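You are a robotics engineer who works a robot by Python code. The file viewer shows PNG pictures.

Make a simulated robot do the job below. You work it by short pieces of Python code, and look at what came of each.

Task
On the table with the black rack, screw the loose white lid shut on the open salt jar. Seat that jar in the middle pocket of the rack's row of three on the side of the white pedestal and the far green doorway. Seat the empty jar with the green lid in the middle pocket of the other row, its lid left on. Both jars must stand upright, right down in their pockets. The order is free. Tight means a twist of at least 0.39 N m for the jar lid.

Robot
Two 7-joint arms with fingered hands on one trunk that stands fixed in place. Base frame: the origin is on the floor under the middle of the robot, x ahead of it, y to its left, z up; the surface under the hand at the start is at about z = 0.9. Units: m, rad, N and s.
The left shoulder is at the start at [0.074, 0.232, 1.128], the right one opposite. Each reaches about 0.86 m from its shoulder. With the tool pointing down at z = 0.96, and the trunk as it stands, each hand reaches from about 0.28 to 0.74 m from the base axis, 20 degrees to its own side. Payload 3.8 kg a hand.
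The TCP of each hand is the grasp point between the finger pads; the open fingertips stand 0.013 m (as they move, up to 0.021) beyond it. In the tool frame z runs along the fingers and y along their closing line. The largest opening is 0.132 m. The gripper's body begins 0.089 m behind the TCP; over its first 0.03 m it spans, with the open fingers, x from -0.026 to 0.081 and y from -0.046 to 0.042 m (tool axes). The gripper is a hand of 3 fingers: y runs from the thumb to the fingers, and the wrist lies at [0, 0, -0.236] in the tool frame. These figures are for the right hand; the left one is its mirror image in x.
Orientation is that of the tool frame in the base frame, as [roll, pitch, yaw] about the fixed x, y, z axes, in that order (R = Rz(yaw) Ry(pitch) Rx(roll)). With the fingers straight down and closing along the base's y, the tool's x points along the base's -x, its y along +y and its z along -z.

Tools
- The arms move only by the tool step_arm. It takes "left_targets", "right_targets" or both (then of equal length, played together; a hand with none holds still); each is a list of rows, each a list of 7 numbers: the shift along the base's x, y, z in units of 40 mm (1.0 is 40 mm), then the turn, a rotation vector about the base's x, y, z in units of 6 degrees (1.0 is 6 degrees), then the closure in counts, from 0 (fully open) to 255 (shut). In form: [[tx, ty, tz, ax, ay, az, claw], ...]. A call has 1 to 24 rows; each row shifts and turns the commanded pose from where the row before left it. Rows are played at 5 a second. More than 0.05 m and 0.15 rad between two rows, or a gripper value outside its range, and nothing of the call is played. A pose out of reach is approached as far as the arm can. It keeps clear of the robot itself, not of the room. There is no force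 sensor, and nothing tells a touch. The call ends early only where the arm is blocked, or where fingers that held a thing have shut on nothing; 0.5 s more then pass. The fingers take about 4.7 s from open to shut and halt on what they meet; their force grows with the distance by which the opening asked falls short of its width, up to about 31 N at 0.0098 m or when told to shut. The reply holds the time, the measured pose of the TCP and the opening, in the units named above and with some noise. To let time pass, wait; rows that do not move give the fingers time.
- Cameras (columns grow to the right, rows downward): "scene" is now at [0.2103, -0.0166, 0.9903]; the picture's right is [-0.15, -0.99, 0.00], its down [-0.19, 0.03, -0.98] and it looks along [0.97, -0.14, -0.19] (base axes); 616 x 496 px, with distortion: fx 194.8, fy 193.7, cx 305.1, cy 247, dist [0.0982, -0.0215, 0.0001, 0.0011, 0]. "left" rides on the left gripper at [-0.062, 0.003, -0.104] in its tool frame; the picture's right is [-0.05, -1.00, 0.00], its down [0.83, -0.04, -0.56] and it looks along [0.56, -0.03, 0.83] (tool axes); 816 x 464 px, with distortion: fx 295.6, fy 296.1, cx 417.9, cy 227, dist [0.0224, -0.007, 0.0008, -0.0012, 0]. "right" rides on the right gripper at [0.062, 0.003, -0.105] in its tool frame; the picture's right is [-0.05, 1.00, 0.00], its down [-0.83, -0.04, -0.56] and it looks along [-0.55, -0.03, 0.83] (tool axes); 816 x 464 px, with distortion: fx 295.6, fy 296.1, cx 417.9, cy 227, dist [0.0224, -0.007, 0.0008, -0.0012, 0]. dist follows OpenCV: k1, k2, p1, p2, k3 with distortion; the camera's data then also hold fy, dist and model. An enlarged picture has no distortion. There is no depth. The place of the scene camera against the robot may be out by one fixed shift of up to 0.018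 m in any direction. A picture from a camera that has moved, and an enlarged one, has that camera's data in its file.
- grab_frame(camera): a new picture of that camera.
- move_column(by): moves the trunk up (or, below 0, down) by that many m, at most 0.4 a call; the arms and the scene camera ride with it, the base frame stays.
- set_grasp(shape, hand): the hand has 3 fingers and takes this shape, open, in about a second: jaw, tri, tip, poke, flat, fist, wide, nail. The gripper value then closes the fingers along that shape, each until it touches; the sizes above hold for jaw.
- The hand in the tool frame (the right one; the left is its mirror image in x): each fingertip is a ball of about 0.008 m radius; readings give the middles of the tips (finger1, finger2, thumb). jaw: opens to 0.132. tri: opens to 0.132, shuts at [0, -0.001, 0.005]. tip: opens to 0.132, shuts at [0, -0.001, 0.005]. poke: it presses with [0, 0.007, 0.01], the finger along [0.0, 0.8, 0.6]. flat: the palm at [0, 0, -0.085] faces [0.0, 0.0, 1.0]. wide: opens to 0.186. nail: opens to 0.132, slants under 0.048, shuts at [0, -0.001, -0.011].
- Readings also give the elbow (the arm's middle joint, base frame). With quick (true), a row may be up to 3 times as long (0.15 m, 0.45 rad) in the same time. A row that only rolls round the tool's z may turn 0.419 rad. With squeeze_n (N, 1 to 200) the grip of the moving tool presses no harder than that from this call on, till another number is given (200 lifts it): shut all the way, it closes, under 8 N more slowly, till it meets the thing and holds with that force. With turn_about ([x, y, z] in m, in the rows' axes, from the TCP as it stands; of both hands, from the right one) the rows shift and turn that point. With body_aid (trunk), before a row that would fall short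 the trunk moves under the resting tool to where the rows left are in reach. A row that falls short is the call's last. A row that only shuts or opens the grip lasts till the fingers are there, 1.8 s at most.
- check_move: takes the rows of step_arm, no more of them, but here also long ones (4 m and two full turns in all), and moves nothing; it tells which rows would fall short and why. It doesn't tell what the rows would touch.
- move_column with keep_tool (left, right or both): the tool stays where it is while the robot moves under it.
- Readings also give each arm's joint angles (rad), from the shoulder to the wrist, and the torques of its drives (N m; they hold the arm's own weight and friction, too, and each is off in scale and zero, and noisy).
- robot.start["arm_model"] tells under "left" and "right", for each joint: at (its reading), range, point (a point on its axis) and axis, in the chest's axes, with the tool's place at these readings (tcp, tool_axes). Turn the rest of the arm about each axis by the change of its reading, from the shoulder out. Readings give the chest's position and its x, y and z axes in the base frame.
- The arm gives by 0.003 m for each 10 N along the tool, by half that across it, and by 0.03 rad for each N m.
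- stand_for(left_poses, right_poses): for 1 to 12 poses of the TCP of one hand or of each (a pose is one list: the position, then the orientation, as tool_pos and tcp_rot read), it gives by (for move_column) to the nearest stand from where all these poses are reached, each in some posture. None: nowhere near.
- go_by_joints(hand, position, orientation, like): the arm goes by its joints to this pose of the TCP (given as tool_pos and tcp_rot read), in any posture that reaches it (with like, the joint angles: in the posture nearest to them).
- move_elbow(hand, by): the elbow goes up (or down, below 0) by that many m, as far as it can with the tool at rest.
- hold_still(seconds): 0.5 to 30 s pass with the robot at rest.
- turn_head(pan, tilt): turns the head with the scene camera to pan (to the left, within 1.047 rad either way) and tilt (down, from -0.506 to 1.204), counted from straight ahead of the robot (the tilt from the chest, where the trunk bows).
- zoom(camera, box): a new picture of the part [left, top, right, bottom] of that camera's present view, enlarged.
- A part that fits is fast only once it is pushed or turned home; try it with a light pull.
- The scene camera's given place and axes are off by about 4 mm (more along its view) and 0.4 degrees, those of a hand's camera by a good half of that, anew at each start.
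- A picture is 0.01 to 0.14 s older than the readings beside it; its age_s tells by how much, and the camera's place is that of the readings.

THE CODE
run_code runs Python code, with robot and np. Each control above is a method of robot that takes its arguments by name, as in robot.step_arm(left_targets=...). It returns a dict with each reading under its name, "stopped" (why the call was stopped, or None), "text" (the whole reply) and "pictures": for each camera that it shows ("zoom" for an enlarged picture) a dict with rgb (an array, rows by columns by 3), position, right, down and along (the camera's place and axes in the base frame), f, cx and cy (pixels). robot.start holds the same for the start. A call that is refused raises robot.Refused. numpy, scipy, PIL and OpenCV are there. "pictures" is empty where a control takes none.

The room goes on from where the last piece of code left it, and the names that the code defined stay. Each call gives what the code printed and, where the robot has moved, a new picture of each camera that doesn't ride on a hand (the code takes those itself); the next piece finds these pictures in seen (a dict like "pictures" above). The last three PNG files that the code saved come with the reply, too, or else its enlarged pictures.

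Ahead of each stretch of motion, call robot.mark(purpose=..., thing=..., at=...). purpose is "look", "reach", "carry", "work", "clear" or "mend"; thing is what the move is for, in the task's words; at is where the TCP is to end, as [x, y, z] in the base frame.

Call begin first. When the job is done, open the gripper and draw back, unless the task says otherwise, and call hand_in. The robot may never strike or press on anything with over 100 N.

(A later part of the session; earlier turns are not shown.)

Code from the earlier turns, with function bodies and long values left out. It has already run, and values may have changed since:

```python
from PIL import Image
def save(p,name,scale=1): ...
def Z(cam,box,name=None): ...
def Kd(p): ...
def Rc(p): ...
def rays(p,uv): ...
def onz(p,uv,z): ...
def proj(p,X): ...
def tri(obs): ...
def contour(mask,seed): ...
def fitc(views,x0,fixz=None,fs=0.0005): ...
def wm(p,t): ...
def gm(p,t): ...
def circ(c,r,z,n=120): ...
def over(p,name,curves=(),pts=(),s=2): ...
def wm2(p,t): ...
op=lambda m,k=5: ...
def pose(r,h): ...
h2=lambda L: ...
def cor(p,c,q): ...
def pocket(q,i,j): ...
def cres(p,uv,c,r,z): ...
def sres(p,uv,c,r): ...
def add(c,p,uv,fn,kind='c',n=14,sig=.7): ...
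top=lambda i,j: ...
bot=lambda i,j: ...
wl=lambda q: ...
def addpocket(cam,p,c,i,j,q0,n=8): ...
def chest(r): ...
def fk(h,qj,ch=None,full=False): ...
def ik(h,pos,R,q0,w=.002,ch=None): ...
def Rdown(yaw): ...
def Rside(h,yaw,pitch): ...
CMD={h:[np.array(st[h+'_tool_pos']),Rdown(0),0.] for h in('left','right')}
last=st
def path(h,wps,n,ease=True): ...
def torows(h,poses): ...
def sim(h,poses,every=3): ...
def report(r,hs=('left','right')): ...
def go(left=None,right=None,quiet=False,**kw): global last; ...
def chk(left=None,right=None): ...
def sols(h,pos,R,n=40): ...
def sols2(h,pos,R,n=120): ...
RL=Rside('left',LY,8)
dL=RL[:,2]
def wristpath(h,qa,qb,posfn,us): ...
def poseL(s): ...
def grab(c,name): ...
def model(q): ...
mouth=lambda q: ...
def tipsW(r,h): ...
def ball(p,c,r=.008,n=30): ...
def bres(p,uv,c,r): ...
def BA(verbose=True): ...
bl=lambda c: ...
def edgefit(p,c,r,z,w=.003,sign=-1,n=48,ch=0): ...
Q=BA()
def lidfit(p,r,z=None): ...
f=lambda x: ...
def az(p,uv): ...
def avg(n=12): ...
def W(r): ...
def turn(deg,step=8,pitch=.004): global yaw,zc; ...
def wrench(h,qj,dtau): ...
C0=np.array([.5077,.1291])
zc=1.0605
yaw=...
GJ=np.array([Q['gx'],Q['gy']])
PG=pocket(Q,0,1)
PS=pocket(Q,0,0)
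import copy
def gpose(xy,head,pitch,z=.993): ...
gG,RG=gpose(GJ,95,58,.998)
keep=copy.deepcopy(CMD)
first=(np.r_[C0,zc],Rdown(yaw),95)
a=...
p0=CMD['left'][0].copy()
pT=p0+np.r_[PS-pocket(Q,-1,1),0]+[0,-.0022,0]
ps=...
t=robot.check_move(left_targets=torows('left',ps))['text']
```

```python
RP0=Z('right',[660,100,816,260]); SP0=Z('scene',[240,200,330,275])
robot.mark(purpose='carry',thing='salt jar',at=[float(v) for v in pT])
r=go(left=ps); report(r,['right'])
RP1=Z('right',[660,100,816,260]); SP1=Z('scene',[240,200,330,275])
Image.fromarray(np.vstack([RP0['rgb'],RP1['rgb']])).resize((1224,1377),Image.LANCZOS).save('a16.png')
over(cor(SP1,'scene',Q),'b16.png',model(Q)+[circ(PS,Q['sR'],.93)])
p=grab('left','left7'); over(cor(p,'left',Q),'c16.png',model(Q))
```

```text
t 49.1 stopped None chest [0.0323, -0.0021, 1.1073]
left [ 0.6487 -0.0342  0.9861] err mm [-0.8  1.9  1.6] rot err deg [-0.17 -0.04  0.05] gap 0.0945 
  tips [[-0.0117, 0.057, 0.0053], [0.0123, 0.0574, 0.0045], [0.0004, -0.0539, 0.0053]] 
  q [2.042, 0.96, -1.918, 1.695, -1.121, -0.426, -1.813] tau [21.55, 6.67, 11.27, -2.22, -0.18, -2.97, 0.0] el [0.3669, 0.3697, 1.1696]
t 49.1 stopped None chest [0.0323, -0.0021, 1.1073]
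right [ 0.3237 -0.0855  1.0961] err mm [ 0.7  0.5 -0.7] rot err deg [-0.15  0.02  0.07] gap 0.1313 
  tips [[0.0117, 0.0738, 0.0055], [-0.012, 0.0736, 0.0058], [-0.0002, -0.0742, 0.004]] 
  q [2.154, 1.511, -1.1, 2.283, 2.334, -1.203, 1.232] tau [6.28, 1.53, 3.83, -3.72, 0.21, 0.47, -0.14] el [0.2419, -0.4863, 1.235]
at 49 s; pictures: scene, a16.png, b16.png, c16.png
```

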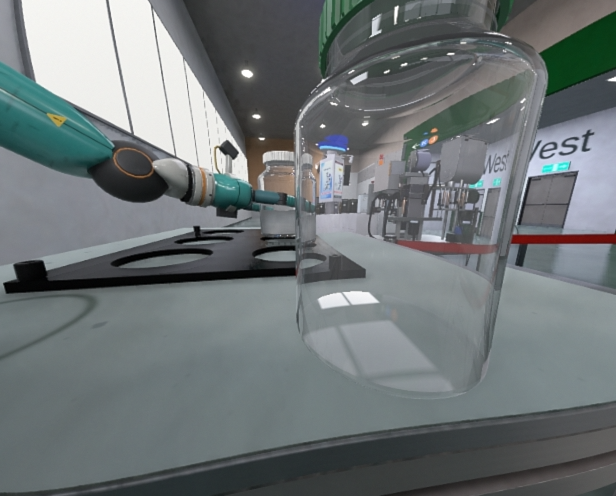

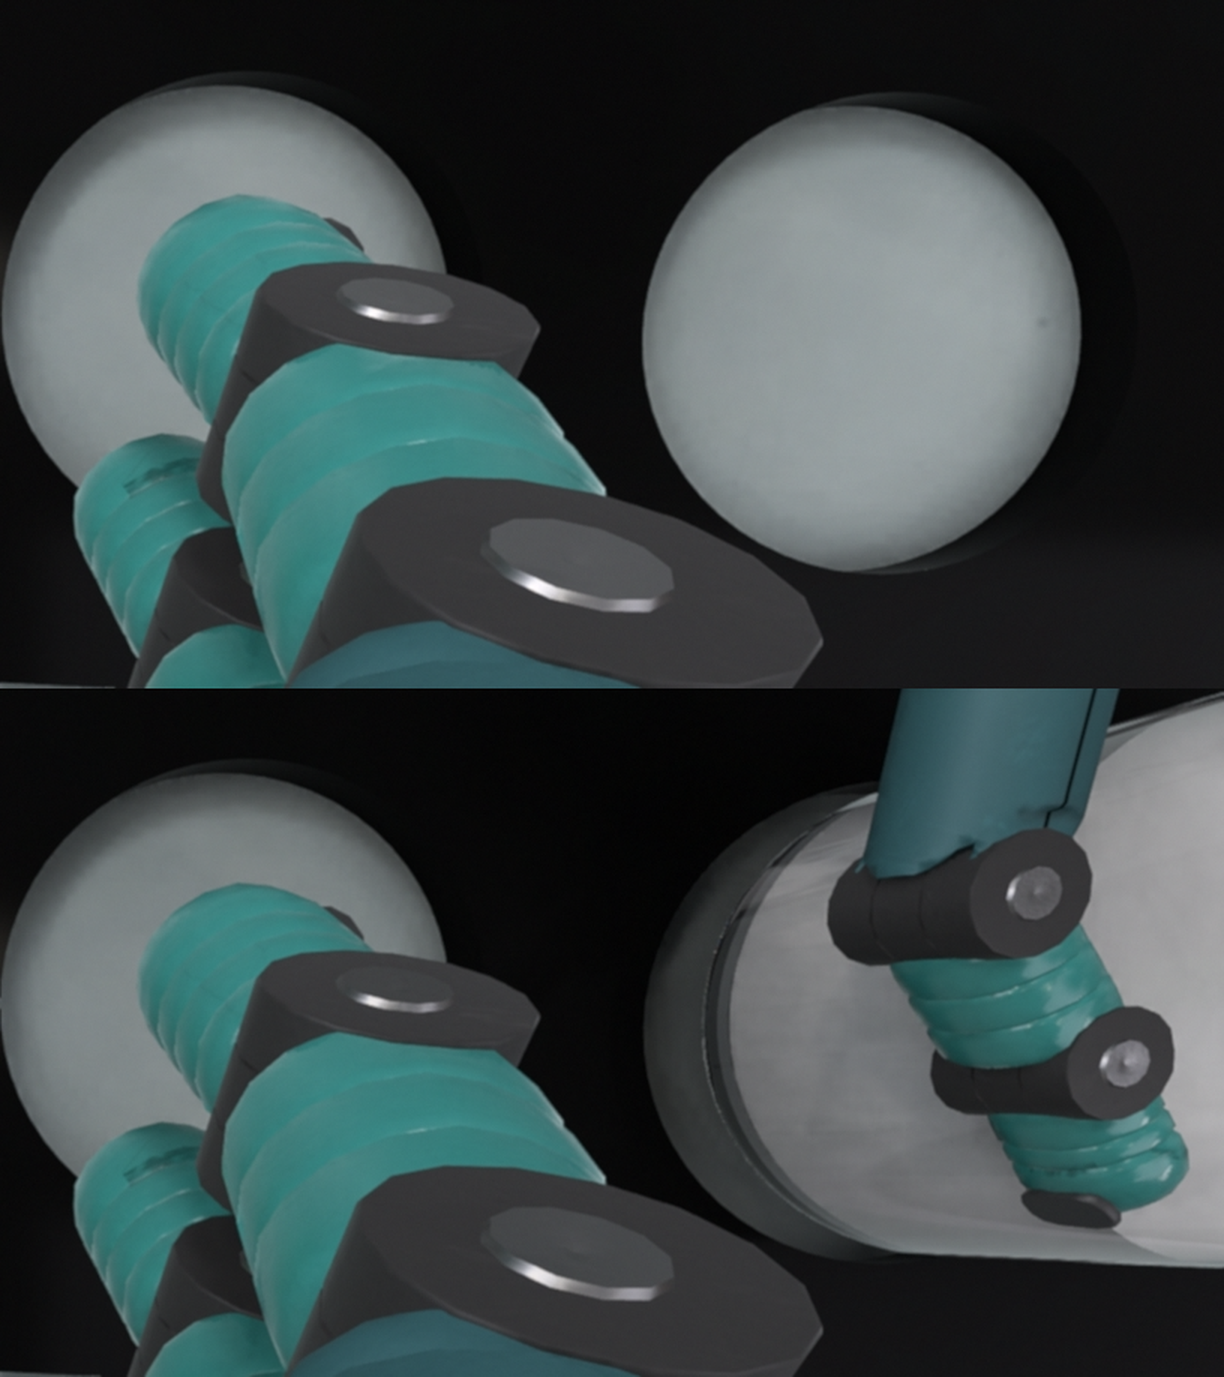

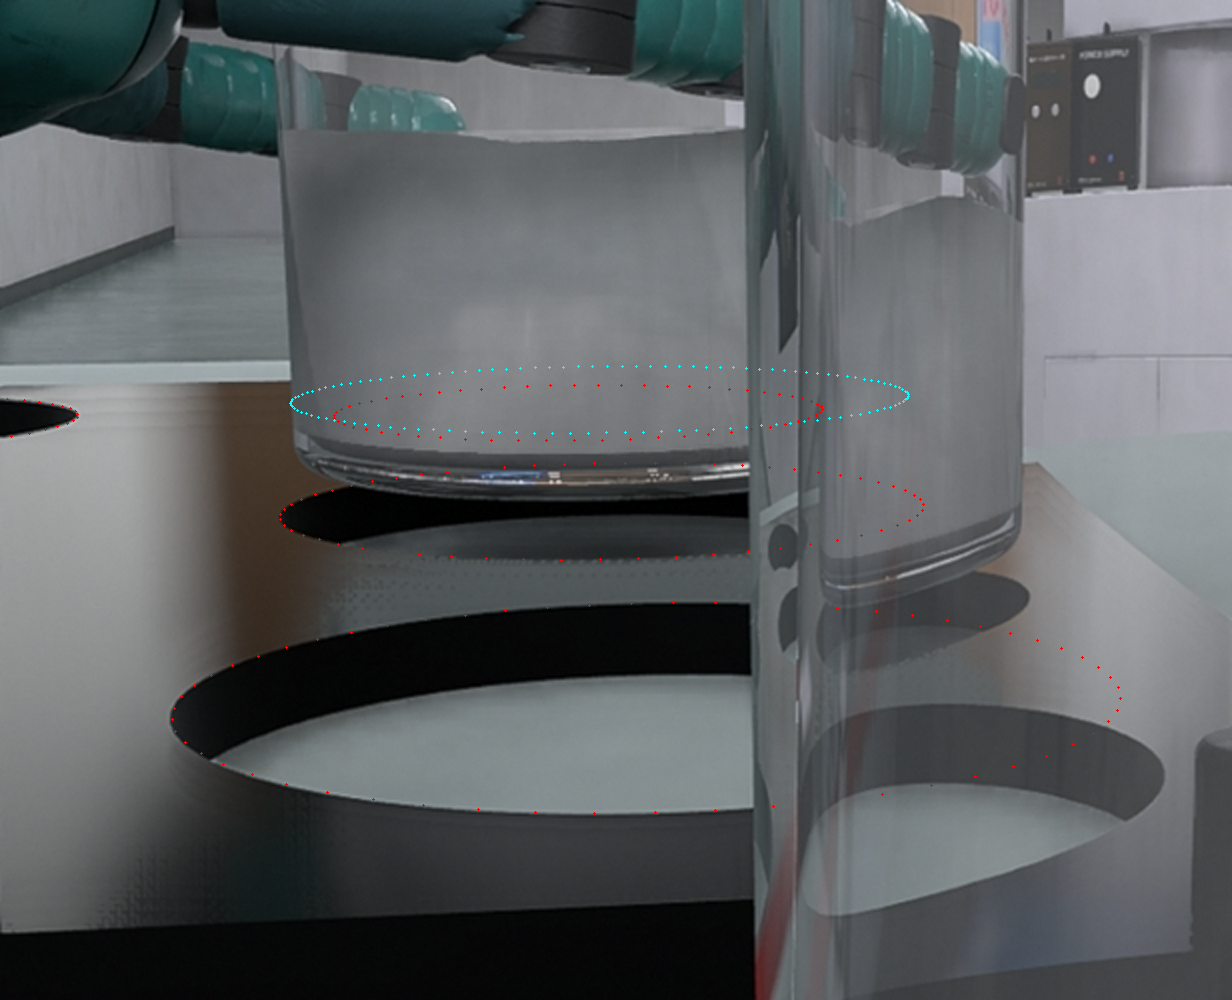

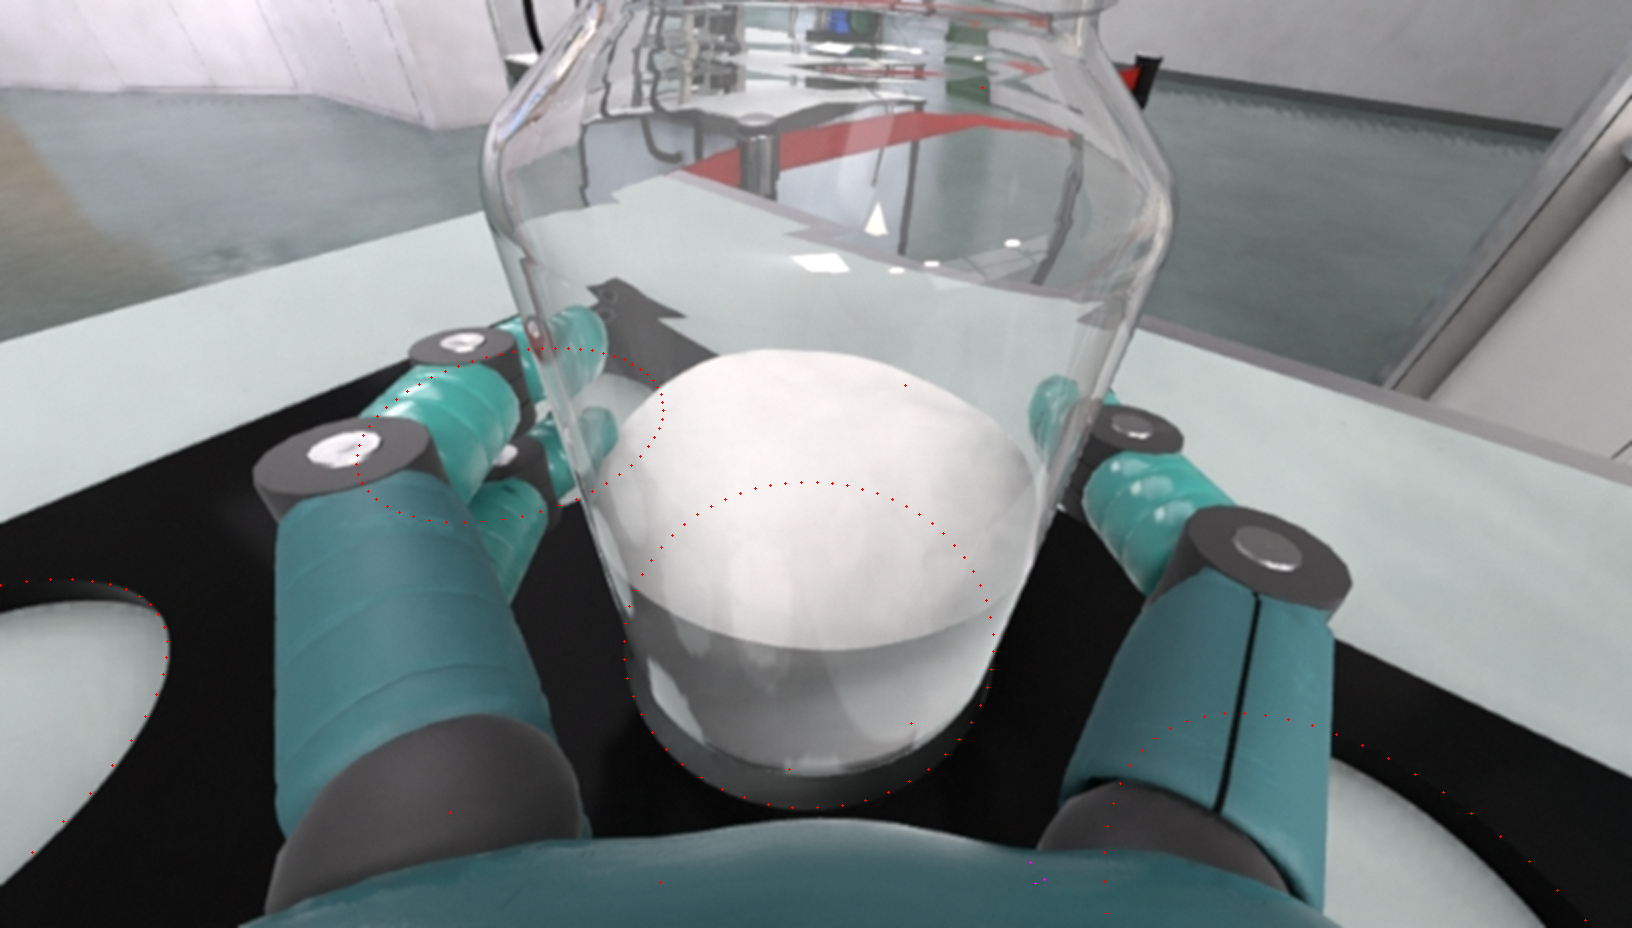

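```python
L8=Z('left',[270,240,550,420]); pc=cor(L8,'left',Q)
p2=dict(pc); p2['rgb']=(255*(pc['rgb']/255.)**.6).astype(np.uint8)
over(p2,'a17.png',[circ(PS,Q['pr'],Q['zt']+Q['th']),circ(PS,Q['sR'],.926),circ(PS,Q['sR'],.95)])
pc=cor(RP1,'right',Q); p2=dict(pc); p2['rgb']=(255*(pc['rgb']/255.)**.6).astype(np.uint8)
over(p2,'b17.png',[circ(PS,Q['pr'],Q['zt']+Q['th']),circ(PS,Q['sR'],.923)])
```

```text
at 49 s; pictures: a17.png, b17.png
```

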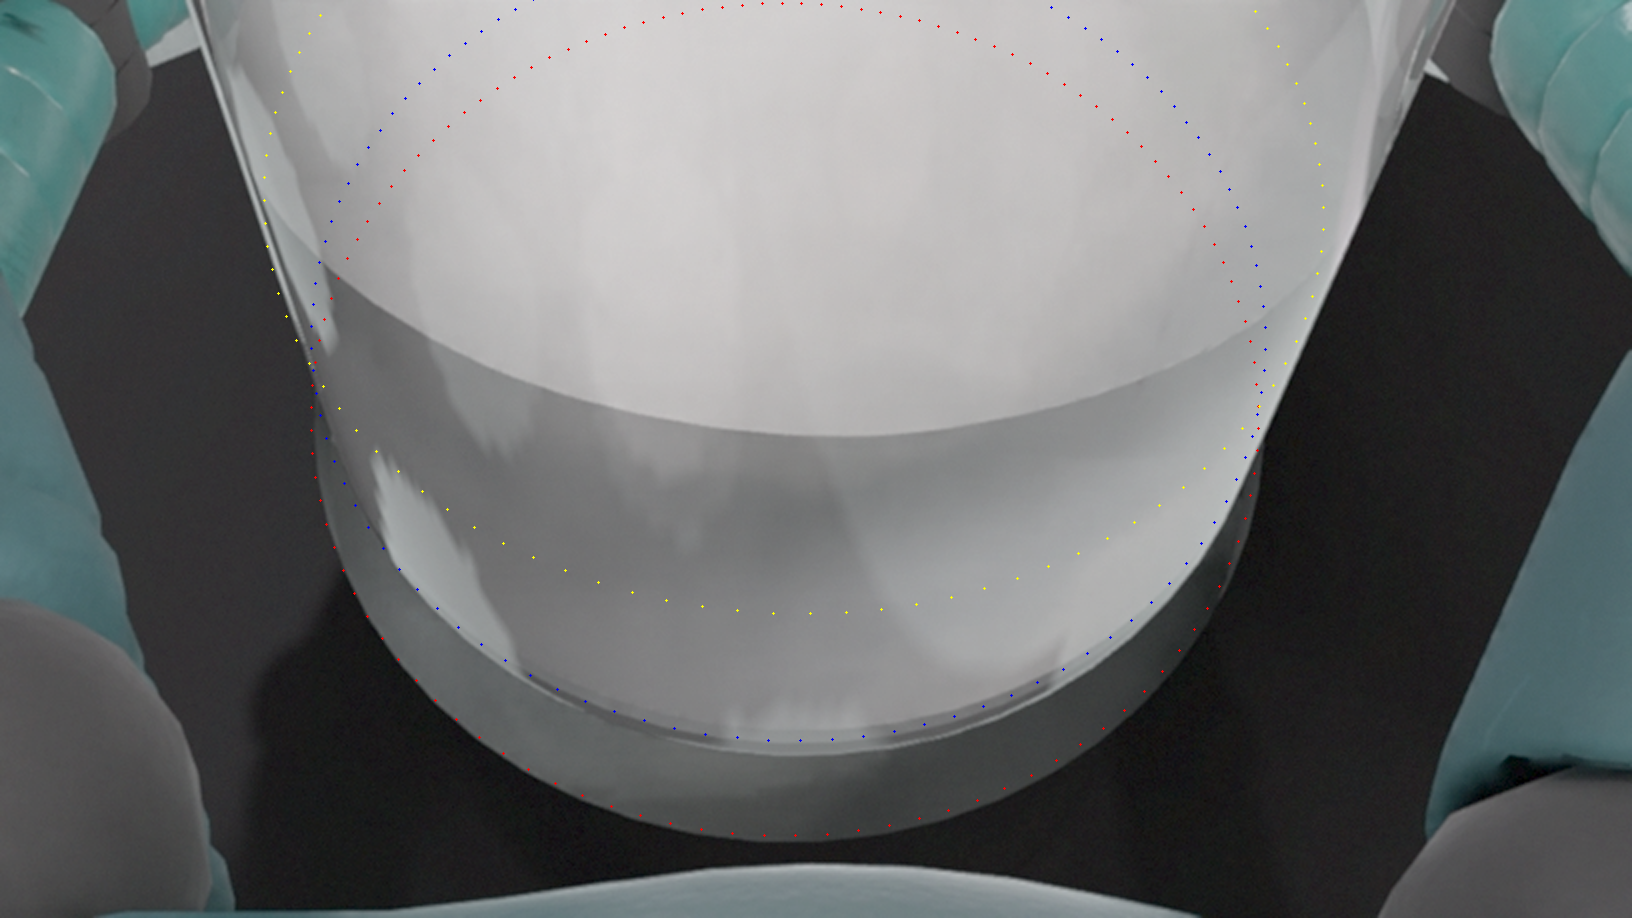

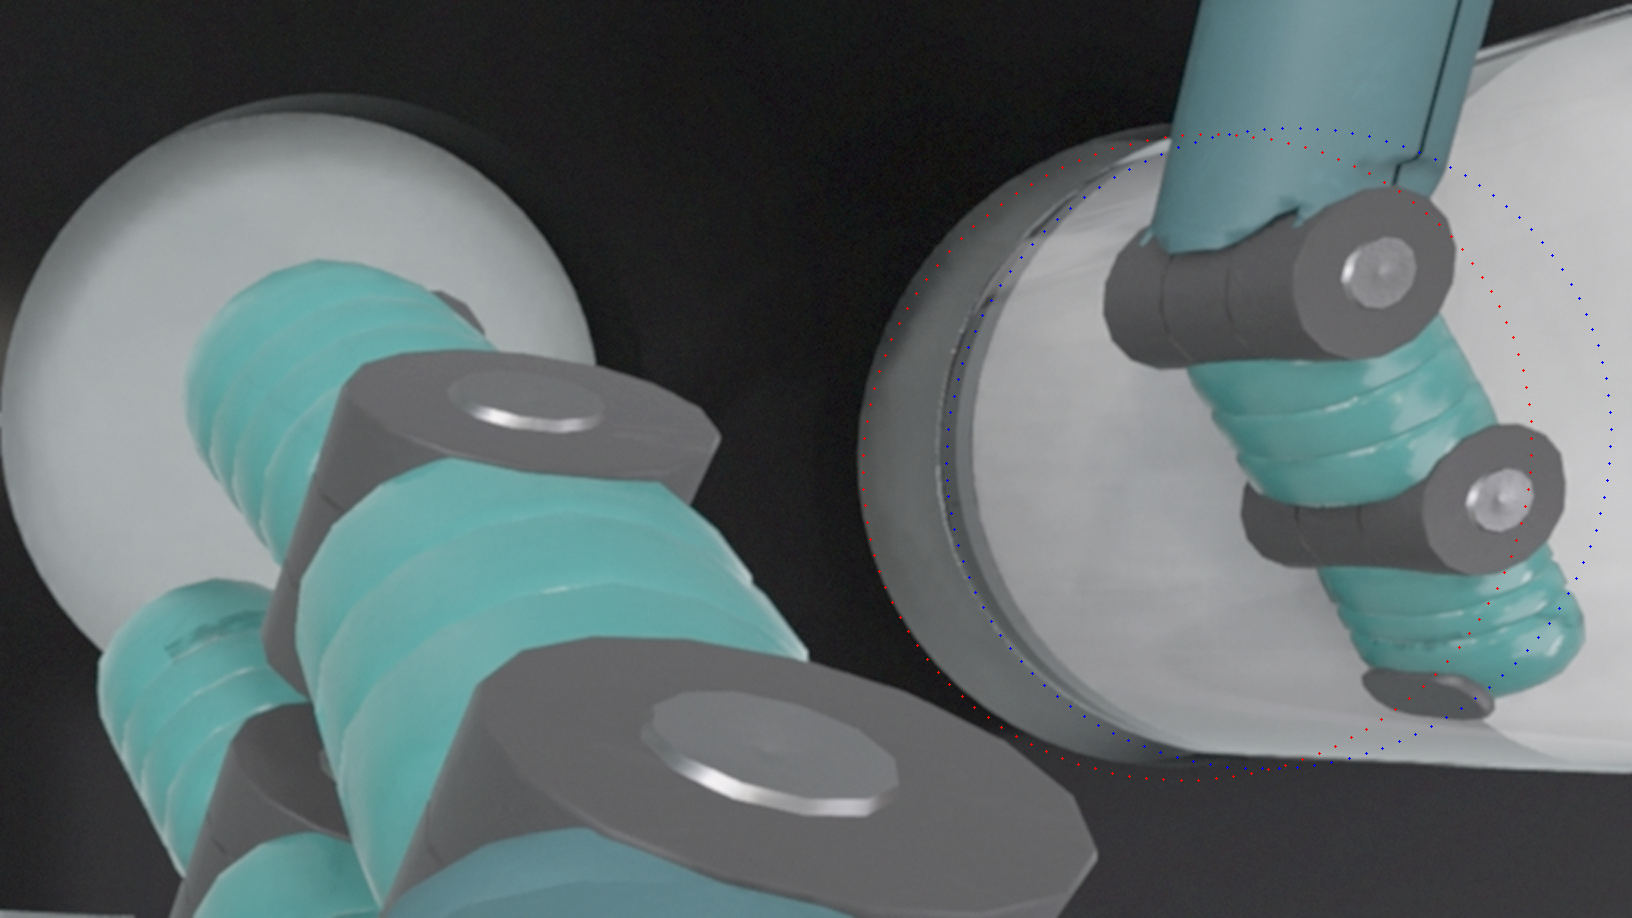

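```python
pT=pT+[.0004,0,0]
r=go(left=[(pT+[0,0,d],RL,90) for d in(.0145,.010,.0055,.002,-.0005)])
d=-.0005
while last['left_joint torques'][5]<-1.3 and d>-.004:
    d-=.001; r=go(left=[(pT+[0,0,d],RL,90)])
SP2=Z('scene',[240,200,330,275]); over(cor(SP2,'scene',Q),'b18.png',model(Q)+[circ(PS,Q['sR'],.93)])
p=grab('left','left8'); over(cor(p,'left',Q),'c18.png',model(Q))
```

```text
t 50.3 stopped None chest [0.0322, -0.0022, 1.1073]
left [ 0.6497 -0.0353  0.9672] err mm [-0.2  0.8  1.2] rot err deg [-0.16 -0.06  0.16] gap 0.0945 
  tips [[-0.0117, 0.057, 0.0053], [0.0123, 0.0574, 0.0045], [0.0004, -0.0539, 0.0053]] 
  q [2.002, 0.942, -1.915, 1.676, -1.147, -0.447, -1.813] tau [20.54, 5.85, 11.23, -2.33, -0.27, -2.88, -0.01] el [0.3714, 0.366, 1.159]
t 50.6 stopped None chest [0.0322, -0.0021, 1.1074]
left [ 0.6496 -0.0353  0.9672] err mm [-0.3  0.8  2.2] rot err deg [-0.07  0.02 -0.01] gap 0.0945 
  tips [[-0.0117, 0.057, 0.0053], [0.0123, 0.0574, 0.0045], [0.0004, -0.0539, 0.0053]] 
  q [2.0, 0.942, -1.915, 1.676, -1.147, -0.447, -1.813] tau [19.75, 5.48, 10.46, -1.72, -0.28, -2.63, -0.02] el [0.3714, 0.366, 1.159]
t 51.0 stopped None chest [0.0318, -0.0021, 1.1074]
left [ 0.6498 -0.0355  0.967 ] err mm [-0.1  0.6  3. ] rot err deg [-0.18 -0.12 -0.01] gap 0.0945 
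  tips [[-0.0117, 0.057, 0.0053], [0.0123, 0.0574, 0.0045], [0.0004, -0.0539, 0.0053]] 
  q [1.998, 0.941, -1.913, 1.672, -1.152, -0.447, -1.81] tau [18.54, 5.34, 9.38, -2.03, -0.25, -1.92, 0.04] el [0.372, 0.3674, 1.1558]
t 51.2 stopped None chest [0.0318, -0.0021, 1.1074]
left [ 0.6497 -0.0355  0.9669] err mm [-0.2  0.6  3.9] rot err deg [-0.29 -0.18 -0.01] gap 0.0945 
  tips [[-0.0117, 0.057, 0.0053], [0.0123, 0.0574, 0.0045], [0.0004, -0.0539, 0.0053]] 
  q [1.997, 0.941, -1.913, 1.674, -1.152, -0.449, -1.812] tau [17.0, 4.76, 7.75, -0.95, -0.08, -1.46, -0.01] el [0.372, 0.3674, 1.1558]
t 51.6 stopped None chest [0.0321, -0.0001, 1.1074]
left [ 0.6498 -0.0354  0.9668] err mm [-0.1  0.7  4.8] rot err deg [-0.31 -0.23  0.05] gap 0.0944 
  tips [[-0.0117, 0.057, 0.0053], [0.0123, 0.0574, 0.0045], [0.0004, -0.0539, 0.0053]] 
  q [1.993, 0.941, -1.909, 1.669, -1.161, -0.449, -1.805] tau [14.87, 4.54, 5.42, -1.53, 0.07, -0.45, -0.05] el [0.3712, 0.3647, 1.1554]
at 52 s; pictures: scene, b18.png, c18.png
```

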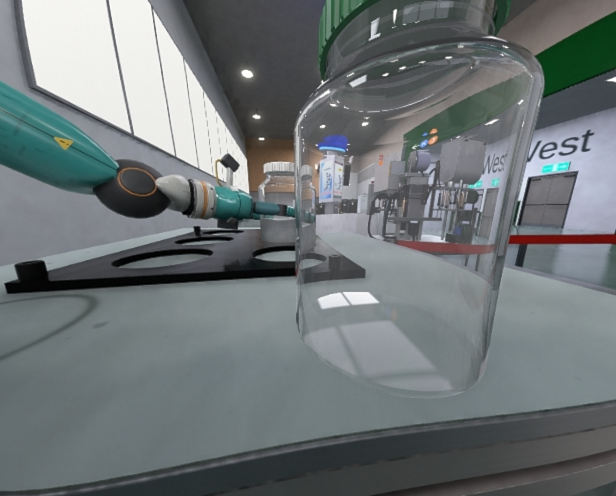

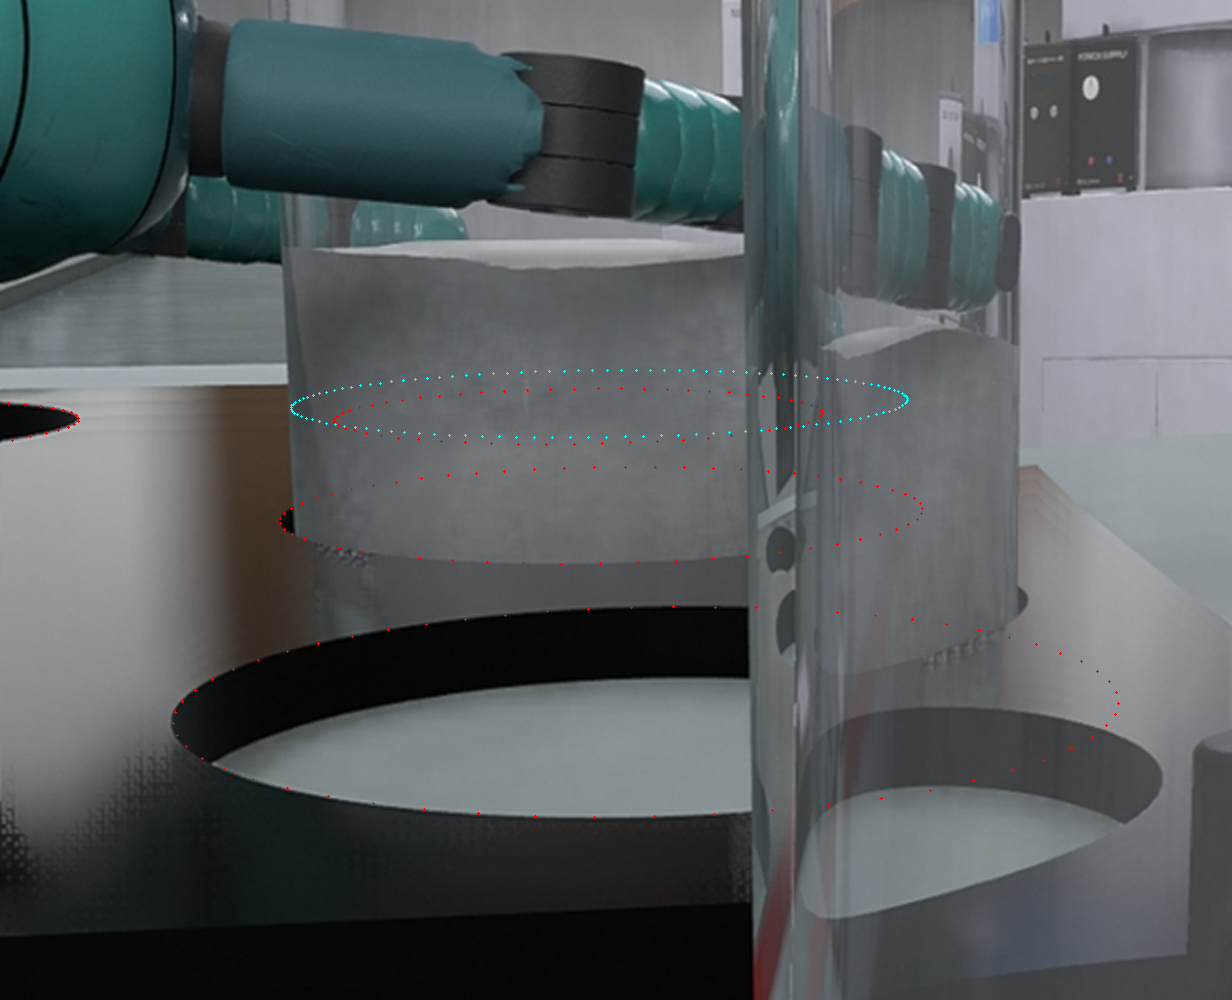

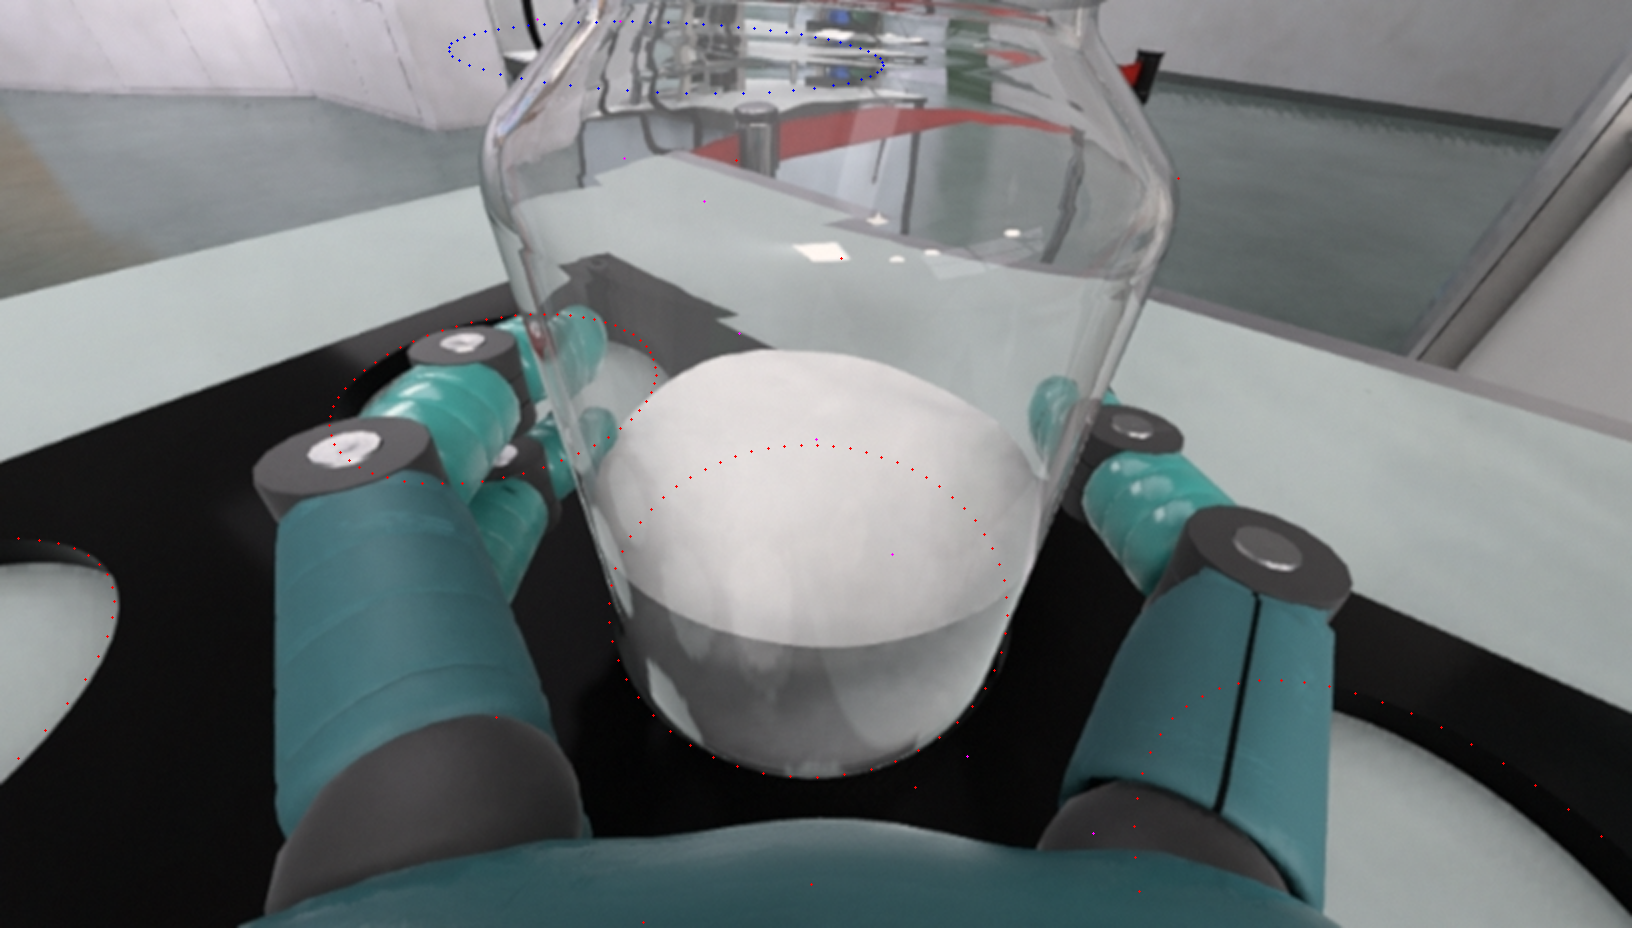

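```python
keep=copy.deepcopy(CMD)
first=(pT+[0,0,-.001],RL,25); CMD['left']=list(first)
endL=np.array([.55,.295,1.02])
a=path('left',[(.3,pT-.085*dL+[0,0,.004],RL,0),(1,endL,Rside('left',-58,8),0)],14)
CMD.update(keep); ps=[first]+a
sim('left',ps)
t=robot.check_move(left_targets=torows('left',ps))['text']; print(t)
if t.startswith('every'):
    robot.mark(purpose='clear',thing='salt jar',at=[float(v) for v in endL])
    r=go(left=ps); report(r,['right'])
    p=grab('left','left9'); over(cor(p,'left',Q),'c19.png',[model(Q)[0],circ(PS,Q['wr'],1.063),circ(GJ,Q['gr'],Q['gz'])])
    RG0=Z('right',[310,110,530,310]); over(cor(RG0,'right',Q),'a19.png',[circ(GJ,Q['gR'],Q['gz']-.002)])
```

```text
left max step 0.03439918856804063 0.006912986749881838
2 [ 0.633 -0.018  0.971] [ 2.01  1.01 -1.94  1.76 -1.13 -0.46 -1.85] 0.0 el [0.36 0.38 1.16] wr [0.5  0.17 1.  ]
5 [0.6   0.038 0.983] [ 2.02  1.21 -1.96  1.94 -1.24 -0.45 -1.81] 0.0 el [0.32 0.44 1.18] wr [0.47 0.23 1.02]
8 [0.573 0.125 0.998] [ 2.08  1.47 -2.07  2.   -1.75 -0.47 -1.36] 0.0 el [0.26 0.49 1.2 ] wr [0.44 0.32 1.03]
11 [0.555 0.224 1.012] [ 2.24  1.68 -2.3   1.92 -2.28 -0.63 -0.88] 0.0 el [0.2  0.52 1.21] wr [0.43 0.42 1.04]
14 [0.55  0.295 1.02 ] [ 2.29  1.77 -2.37  1.76 -2.52 -0.82 -0.65] 0.0 el [0.17 0.53 1.21] wr [0.43 0.49 1.05]
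every row is in reach
left fingertips at the last pose, as now bent (base frame): [[0.601, 0.32, 1.032], [0.6, 0.323, 1.008], [0.506, 0.263, 1.02]]
t 55.7 stopped None chest [0.0325, -0.0003, 1.105]
left [0.5498 0.2944 1.0207] err mm [-0.2 -0.6  0.7] rot err deg [-0.07 -0.09 -0.04] gap 0.1314 
  tips [[-0.0122, 0.0738, 0.0053], [0.0121, 0.0726, 0.0053], [0.0002, -0.0756, 0.0044]] 
  q [2.182, 1.787, -2.231, 1.766, -2.566, -0.798, -0.611] tau [8.27, 0.04, 6.53, -1.42, 0.59, -0.45, 0.03] el [0.166, 0.5352, 1.1969]
t 55.7 stopped None chest [0.0325, -0.0003, 1.105]
right [ 0.323  -0.0857  1.0969] err mm [-0.   0.3  0.1] rot err deg [-0.14 -0.04  0.04] gap 0.1313 
  tips [[0.0117, 0.0738, 0.0055], [-0.012, 0.0736, 0.0058], [-0.0002, -0.0742, 0.004]] 
  q [2.157, 1.511, -1.096, 2.283, 2.335, -1.206, 1.234] tau [6.33, 1.49, 3.86, -3.57, 0.23, 0.47, -0.14] el [0.2432, -0.487, 1.2303]
at 56 s; pictures: scene, c19.png, a19.png
```

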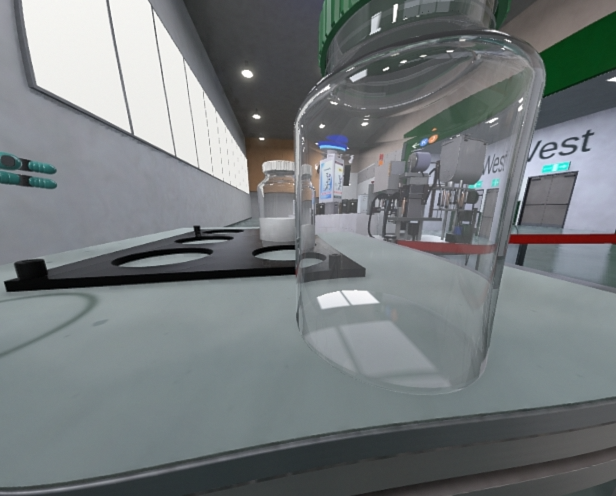

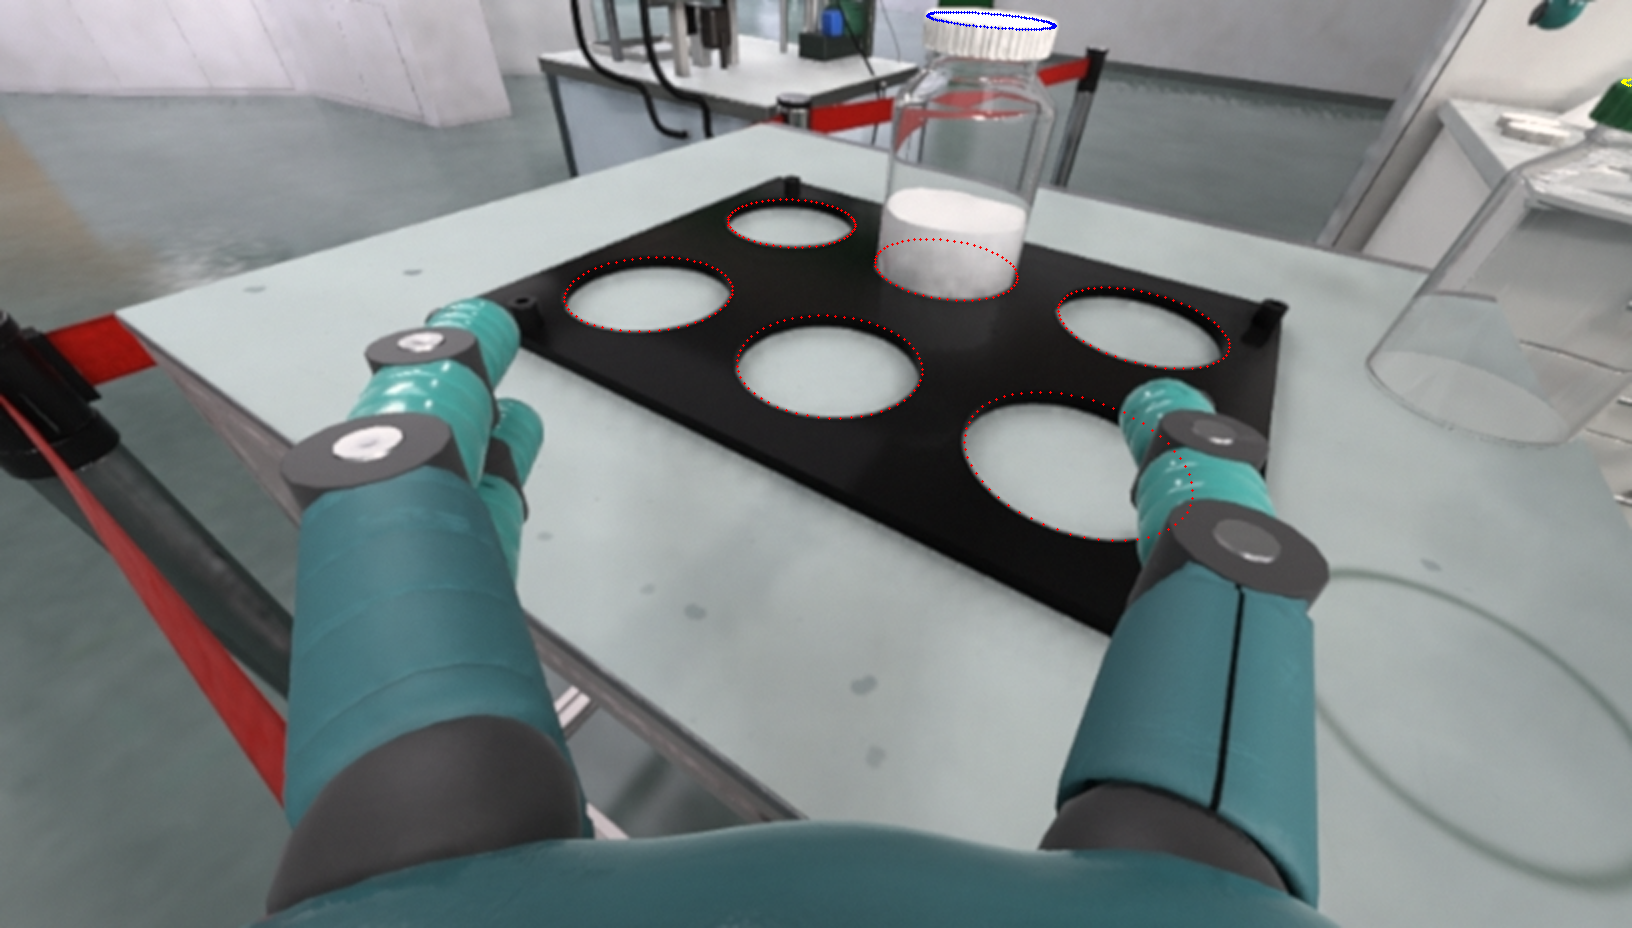

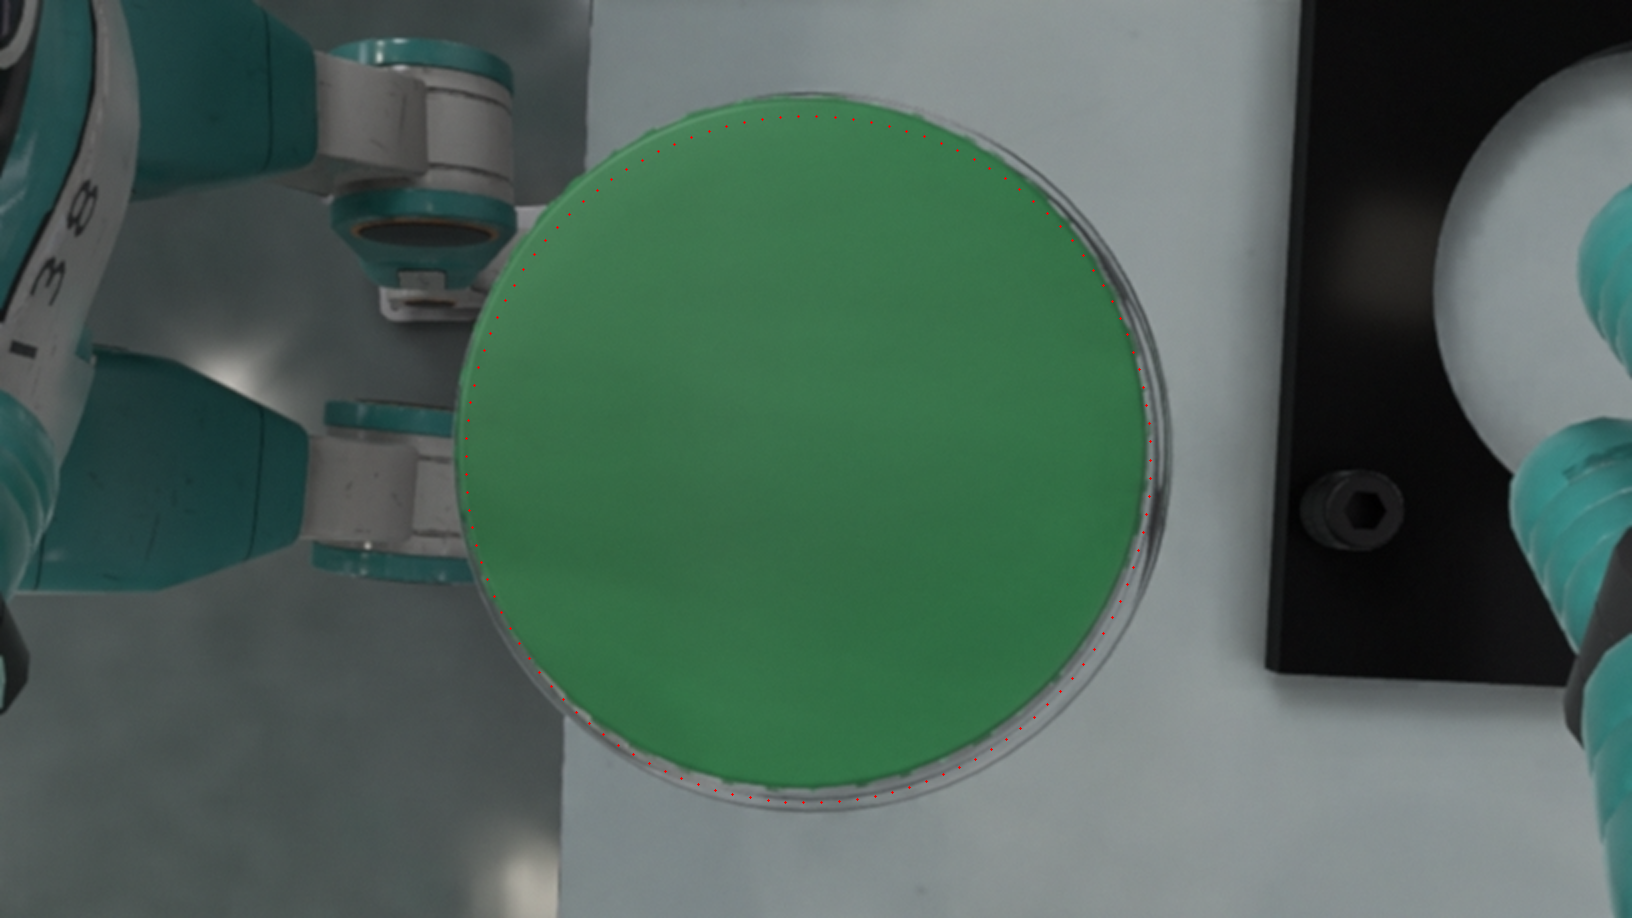

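```python
GJ=GJ+[-.0006,.0013]; gG,RG=gpose(GJ,95,58,.998)
ps=path('right',[(.7,gG+[0,0,.028],RG,0),(1,gG,RG,22)],7)+[(gG,RG,48),(gG,RG,90),(gG,RG,90)]
t=robot.check_move(right_targets=torows('right',ps))['text']; print(t)
if t.startswith('every'):
    robot.mark(purpose='reach',thing='empty jar with the green lid',at=[float(v) for v in gG])
    r=go(right=ps,squeeze_n=22)
    p=grab('right','right7'); over(cor(p,'right',Q),'a20.png',[circ(GJ,Q['gR'],Q['gz']-.002)])
    p=grab('left','left10'); save(p,'c20.png')
```

```text
every row is in reach
right fingertips at the last pose, as now bent (base frame): [[0.395, -0.066, 1.004], [0.397, -0.086, 0.991], [0.248, -0.089, 0.998]]
t 58.9 stopped None chest [0.0323, 0.0009, 1.1064]
right [ 0.324  -0.0837  1.0014] err mm [ 1.6  1.  -0.4] rot err deg [-0.15  0.02  0.07] gap 0.0974 
  tips [[0.0115, 0.0545, 0.0058], [-0.0124, 0.0562, 0.0057], [-0.0004, -0.0568, 0.0042]] 
  q [1.976, 1.517, -1.216, 2.435, 2.094, -1.002, 1.232] tau [6.4, 2.49, 4.15, -2.57, 0.25, 0.5, -0.18] el [0.2479, -0.4938, 1.2046]
at 59 s; pictures: scene, a20.png, c20.png
```

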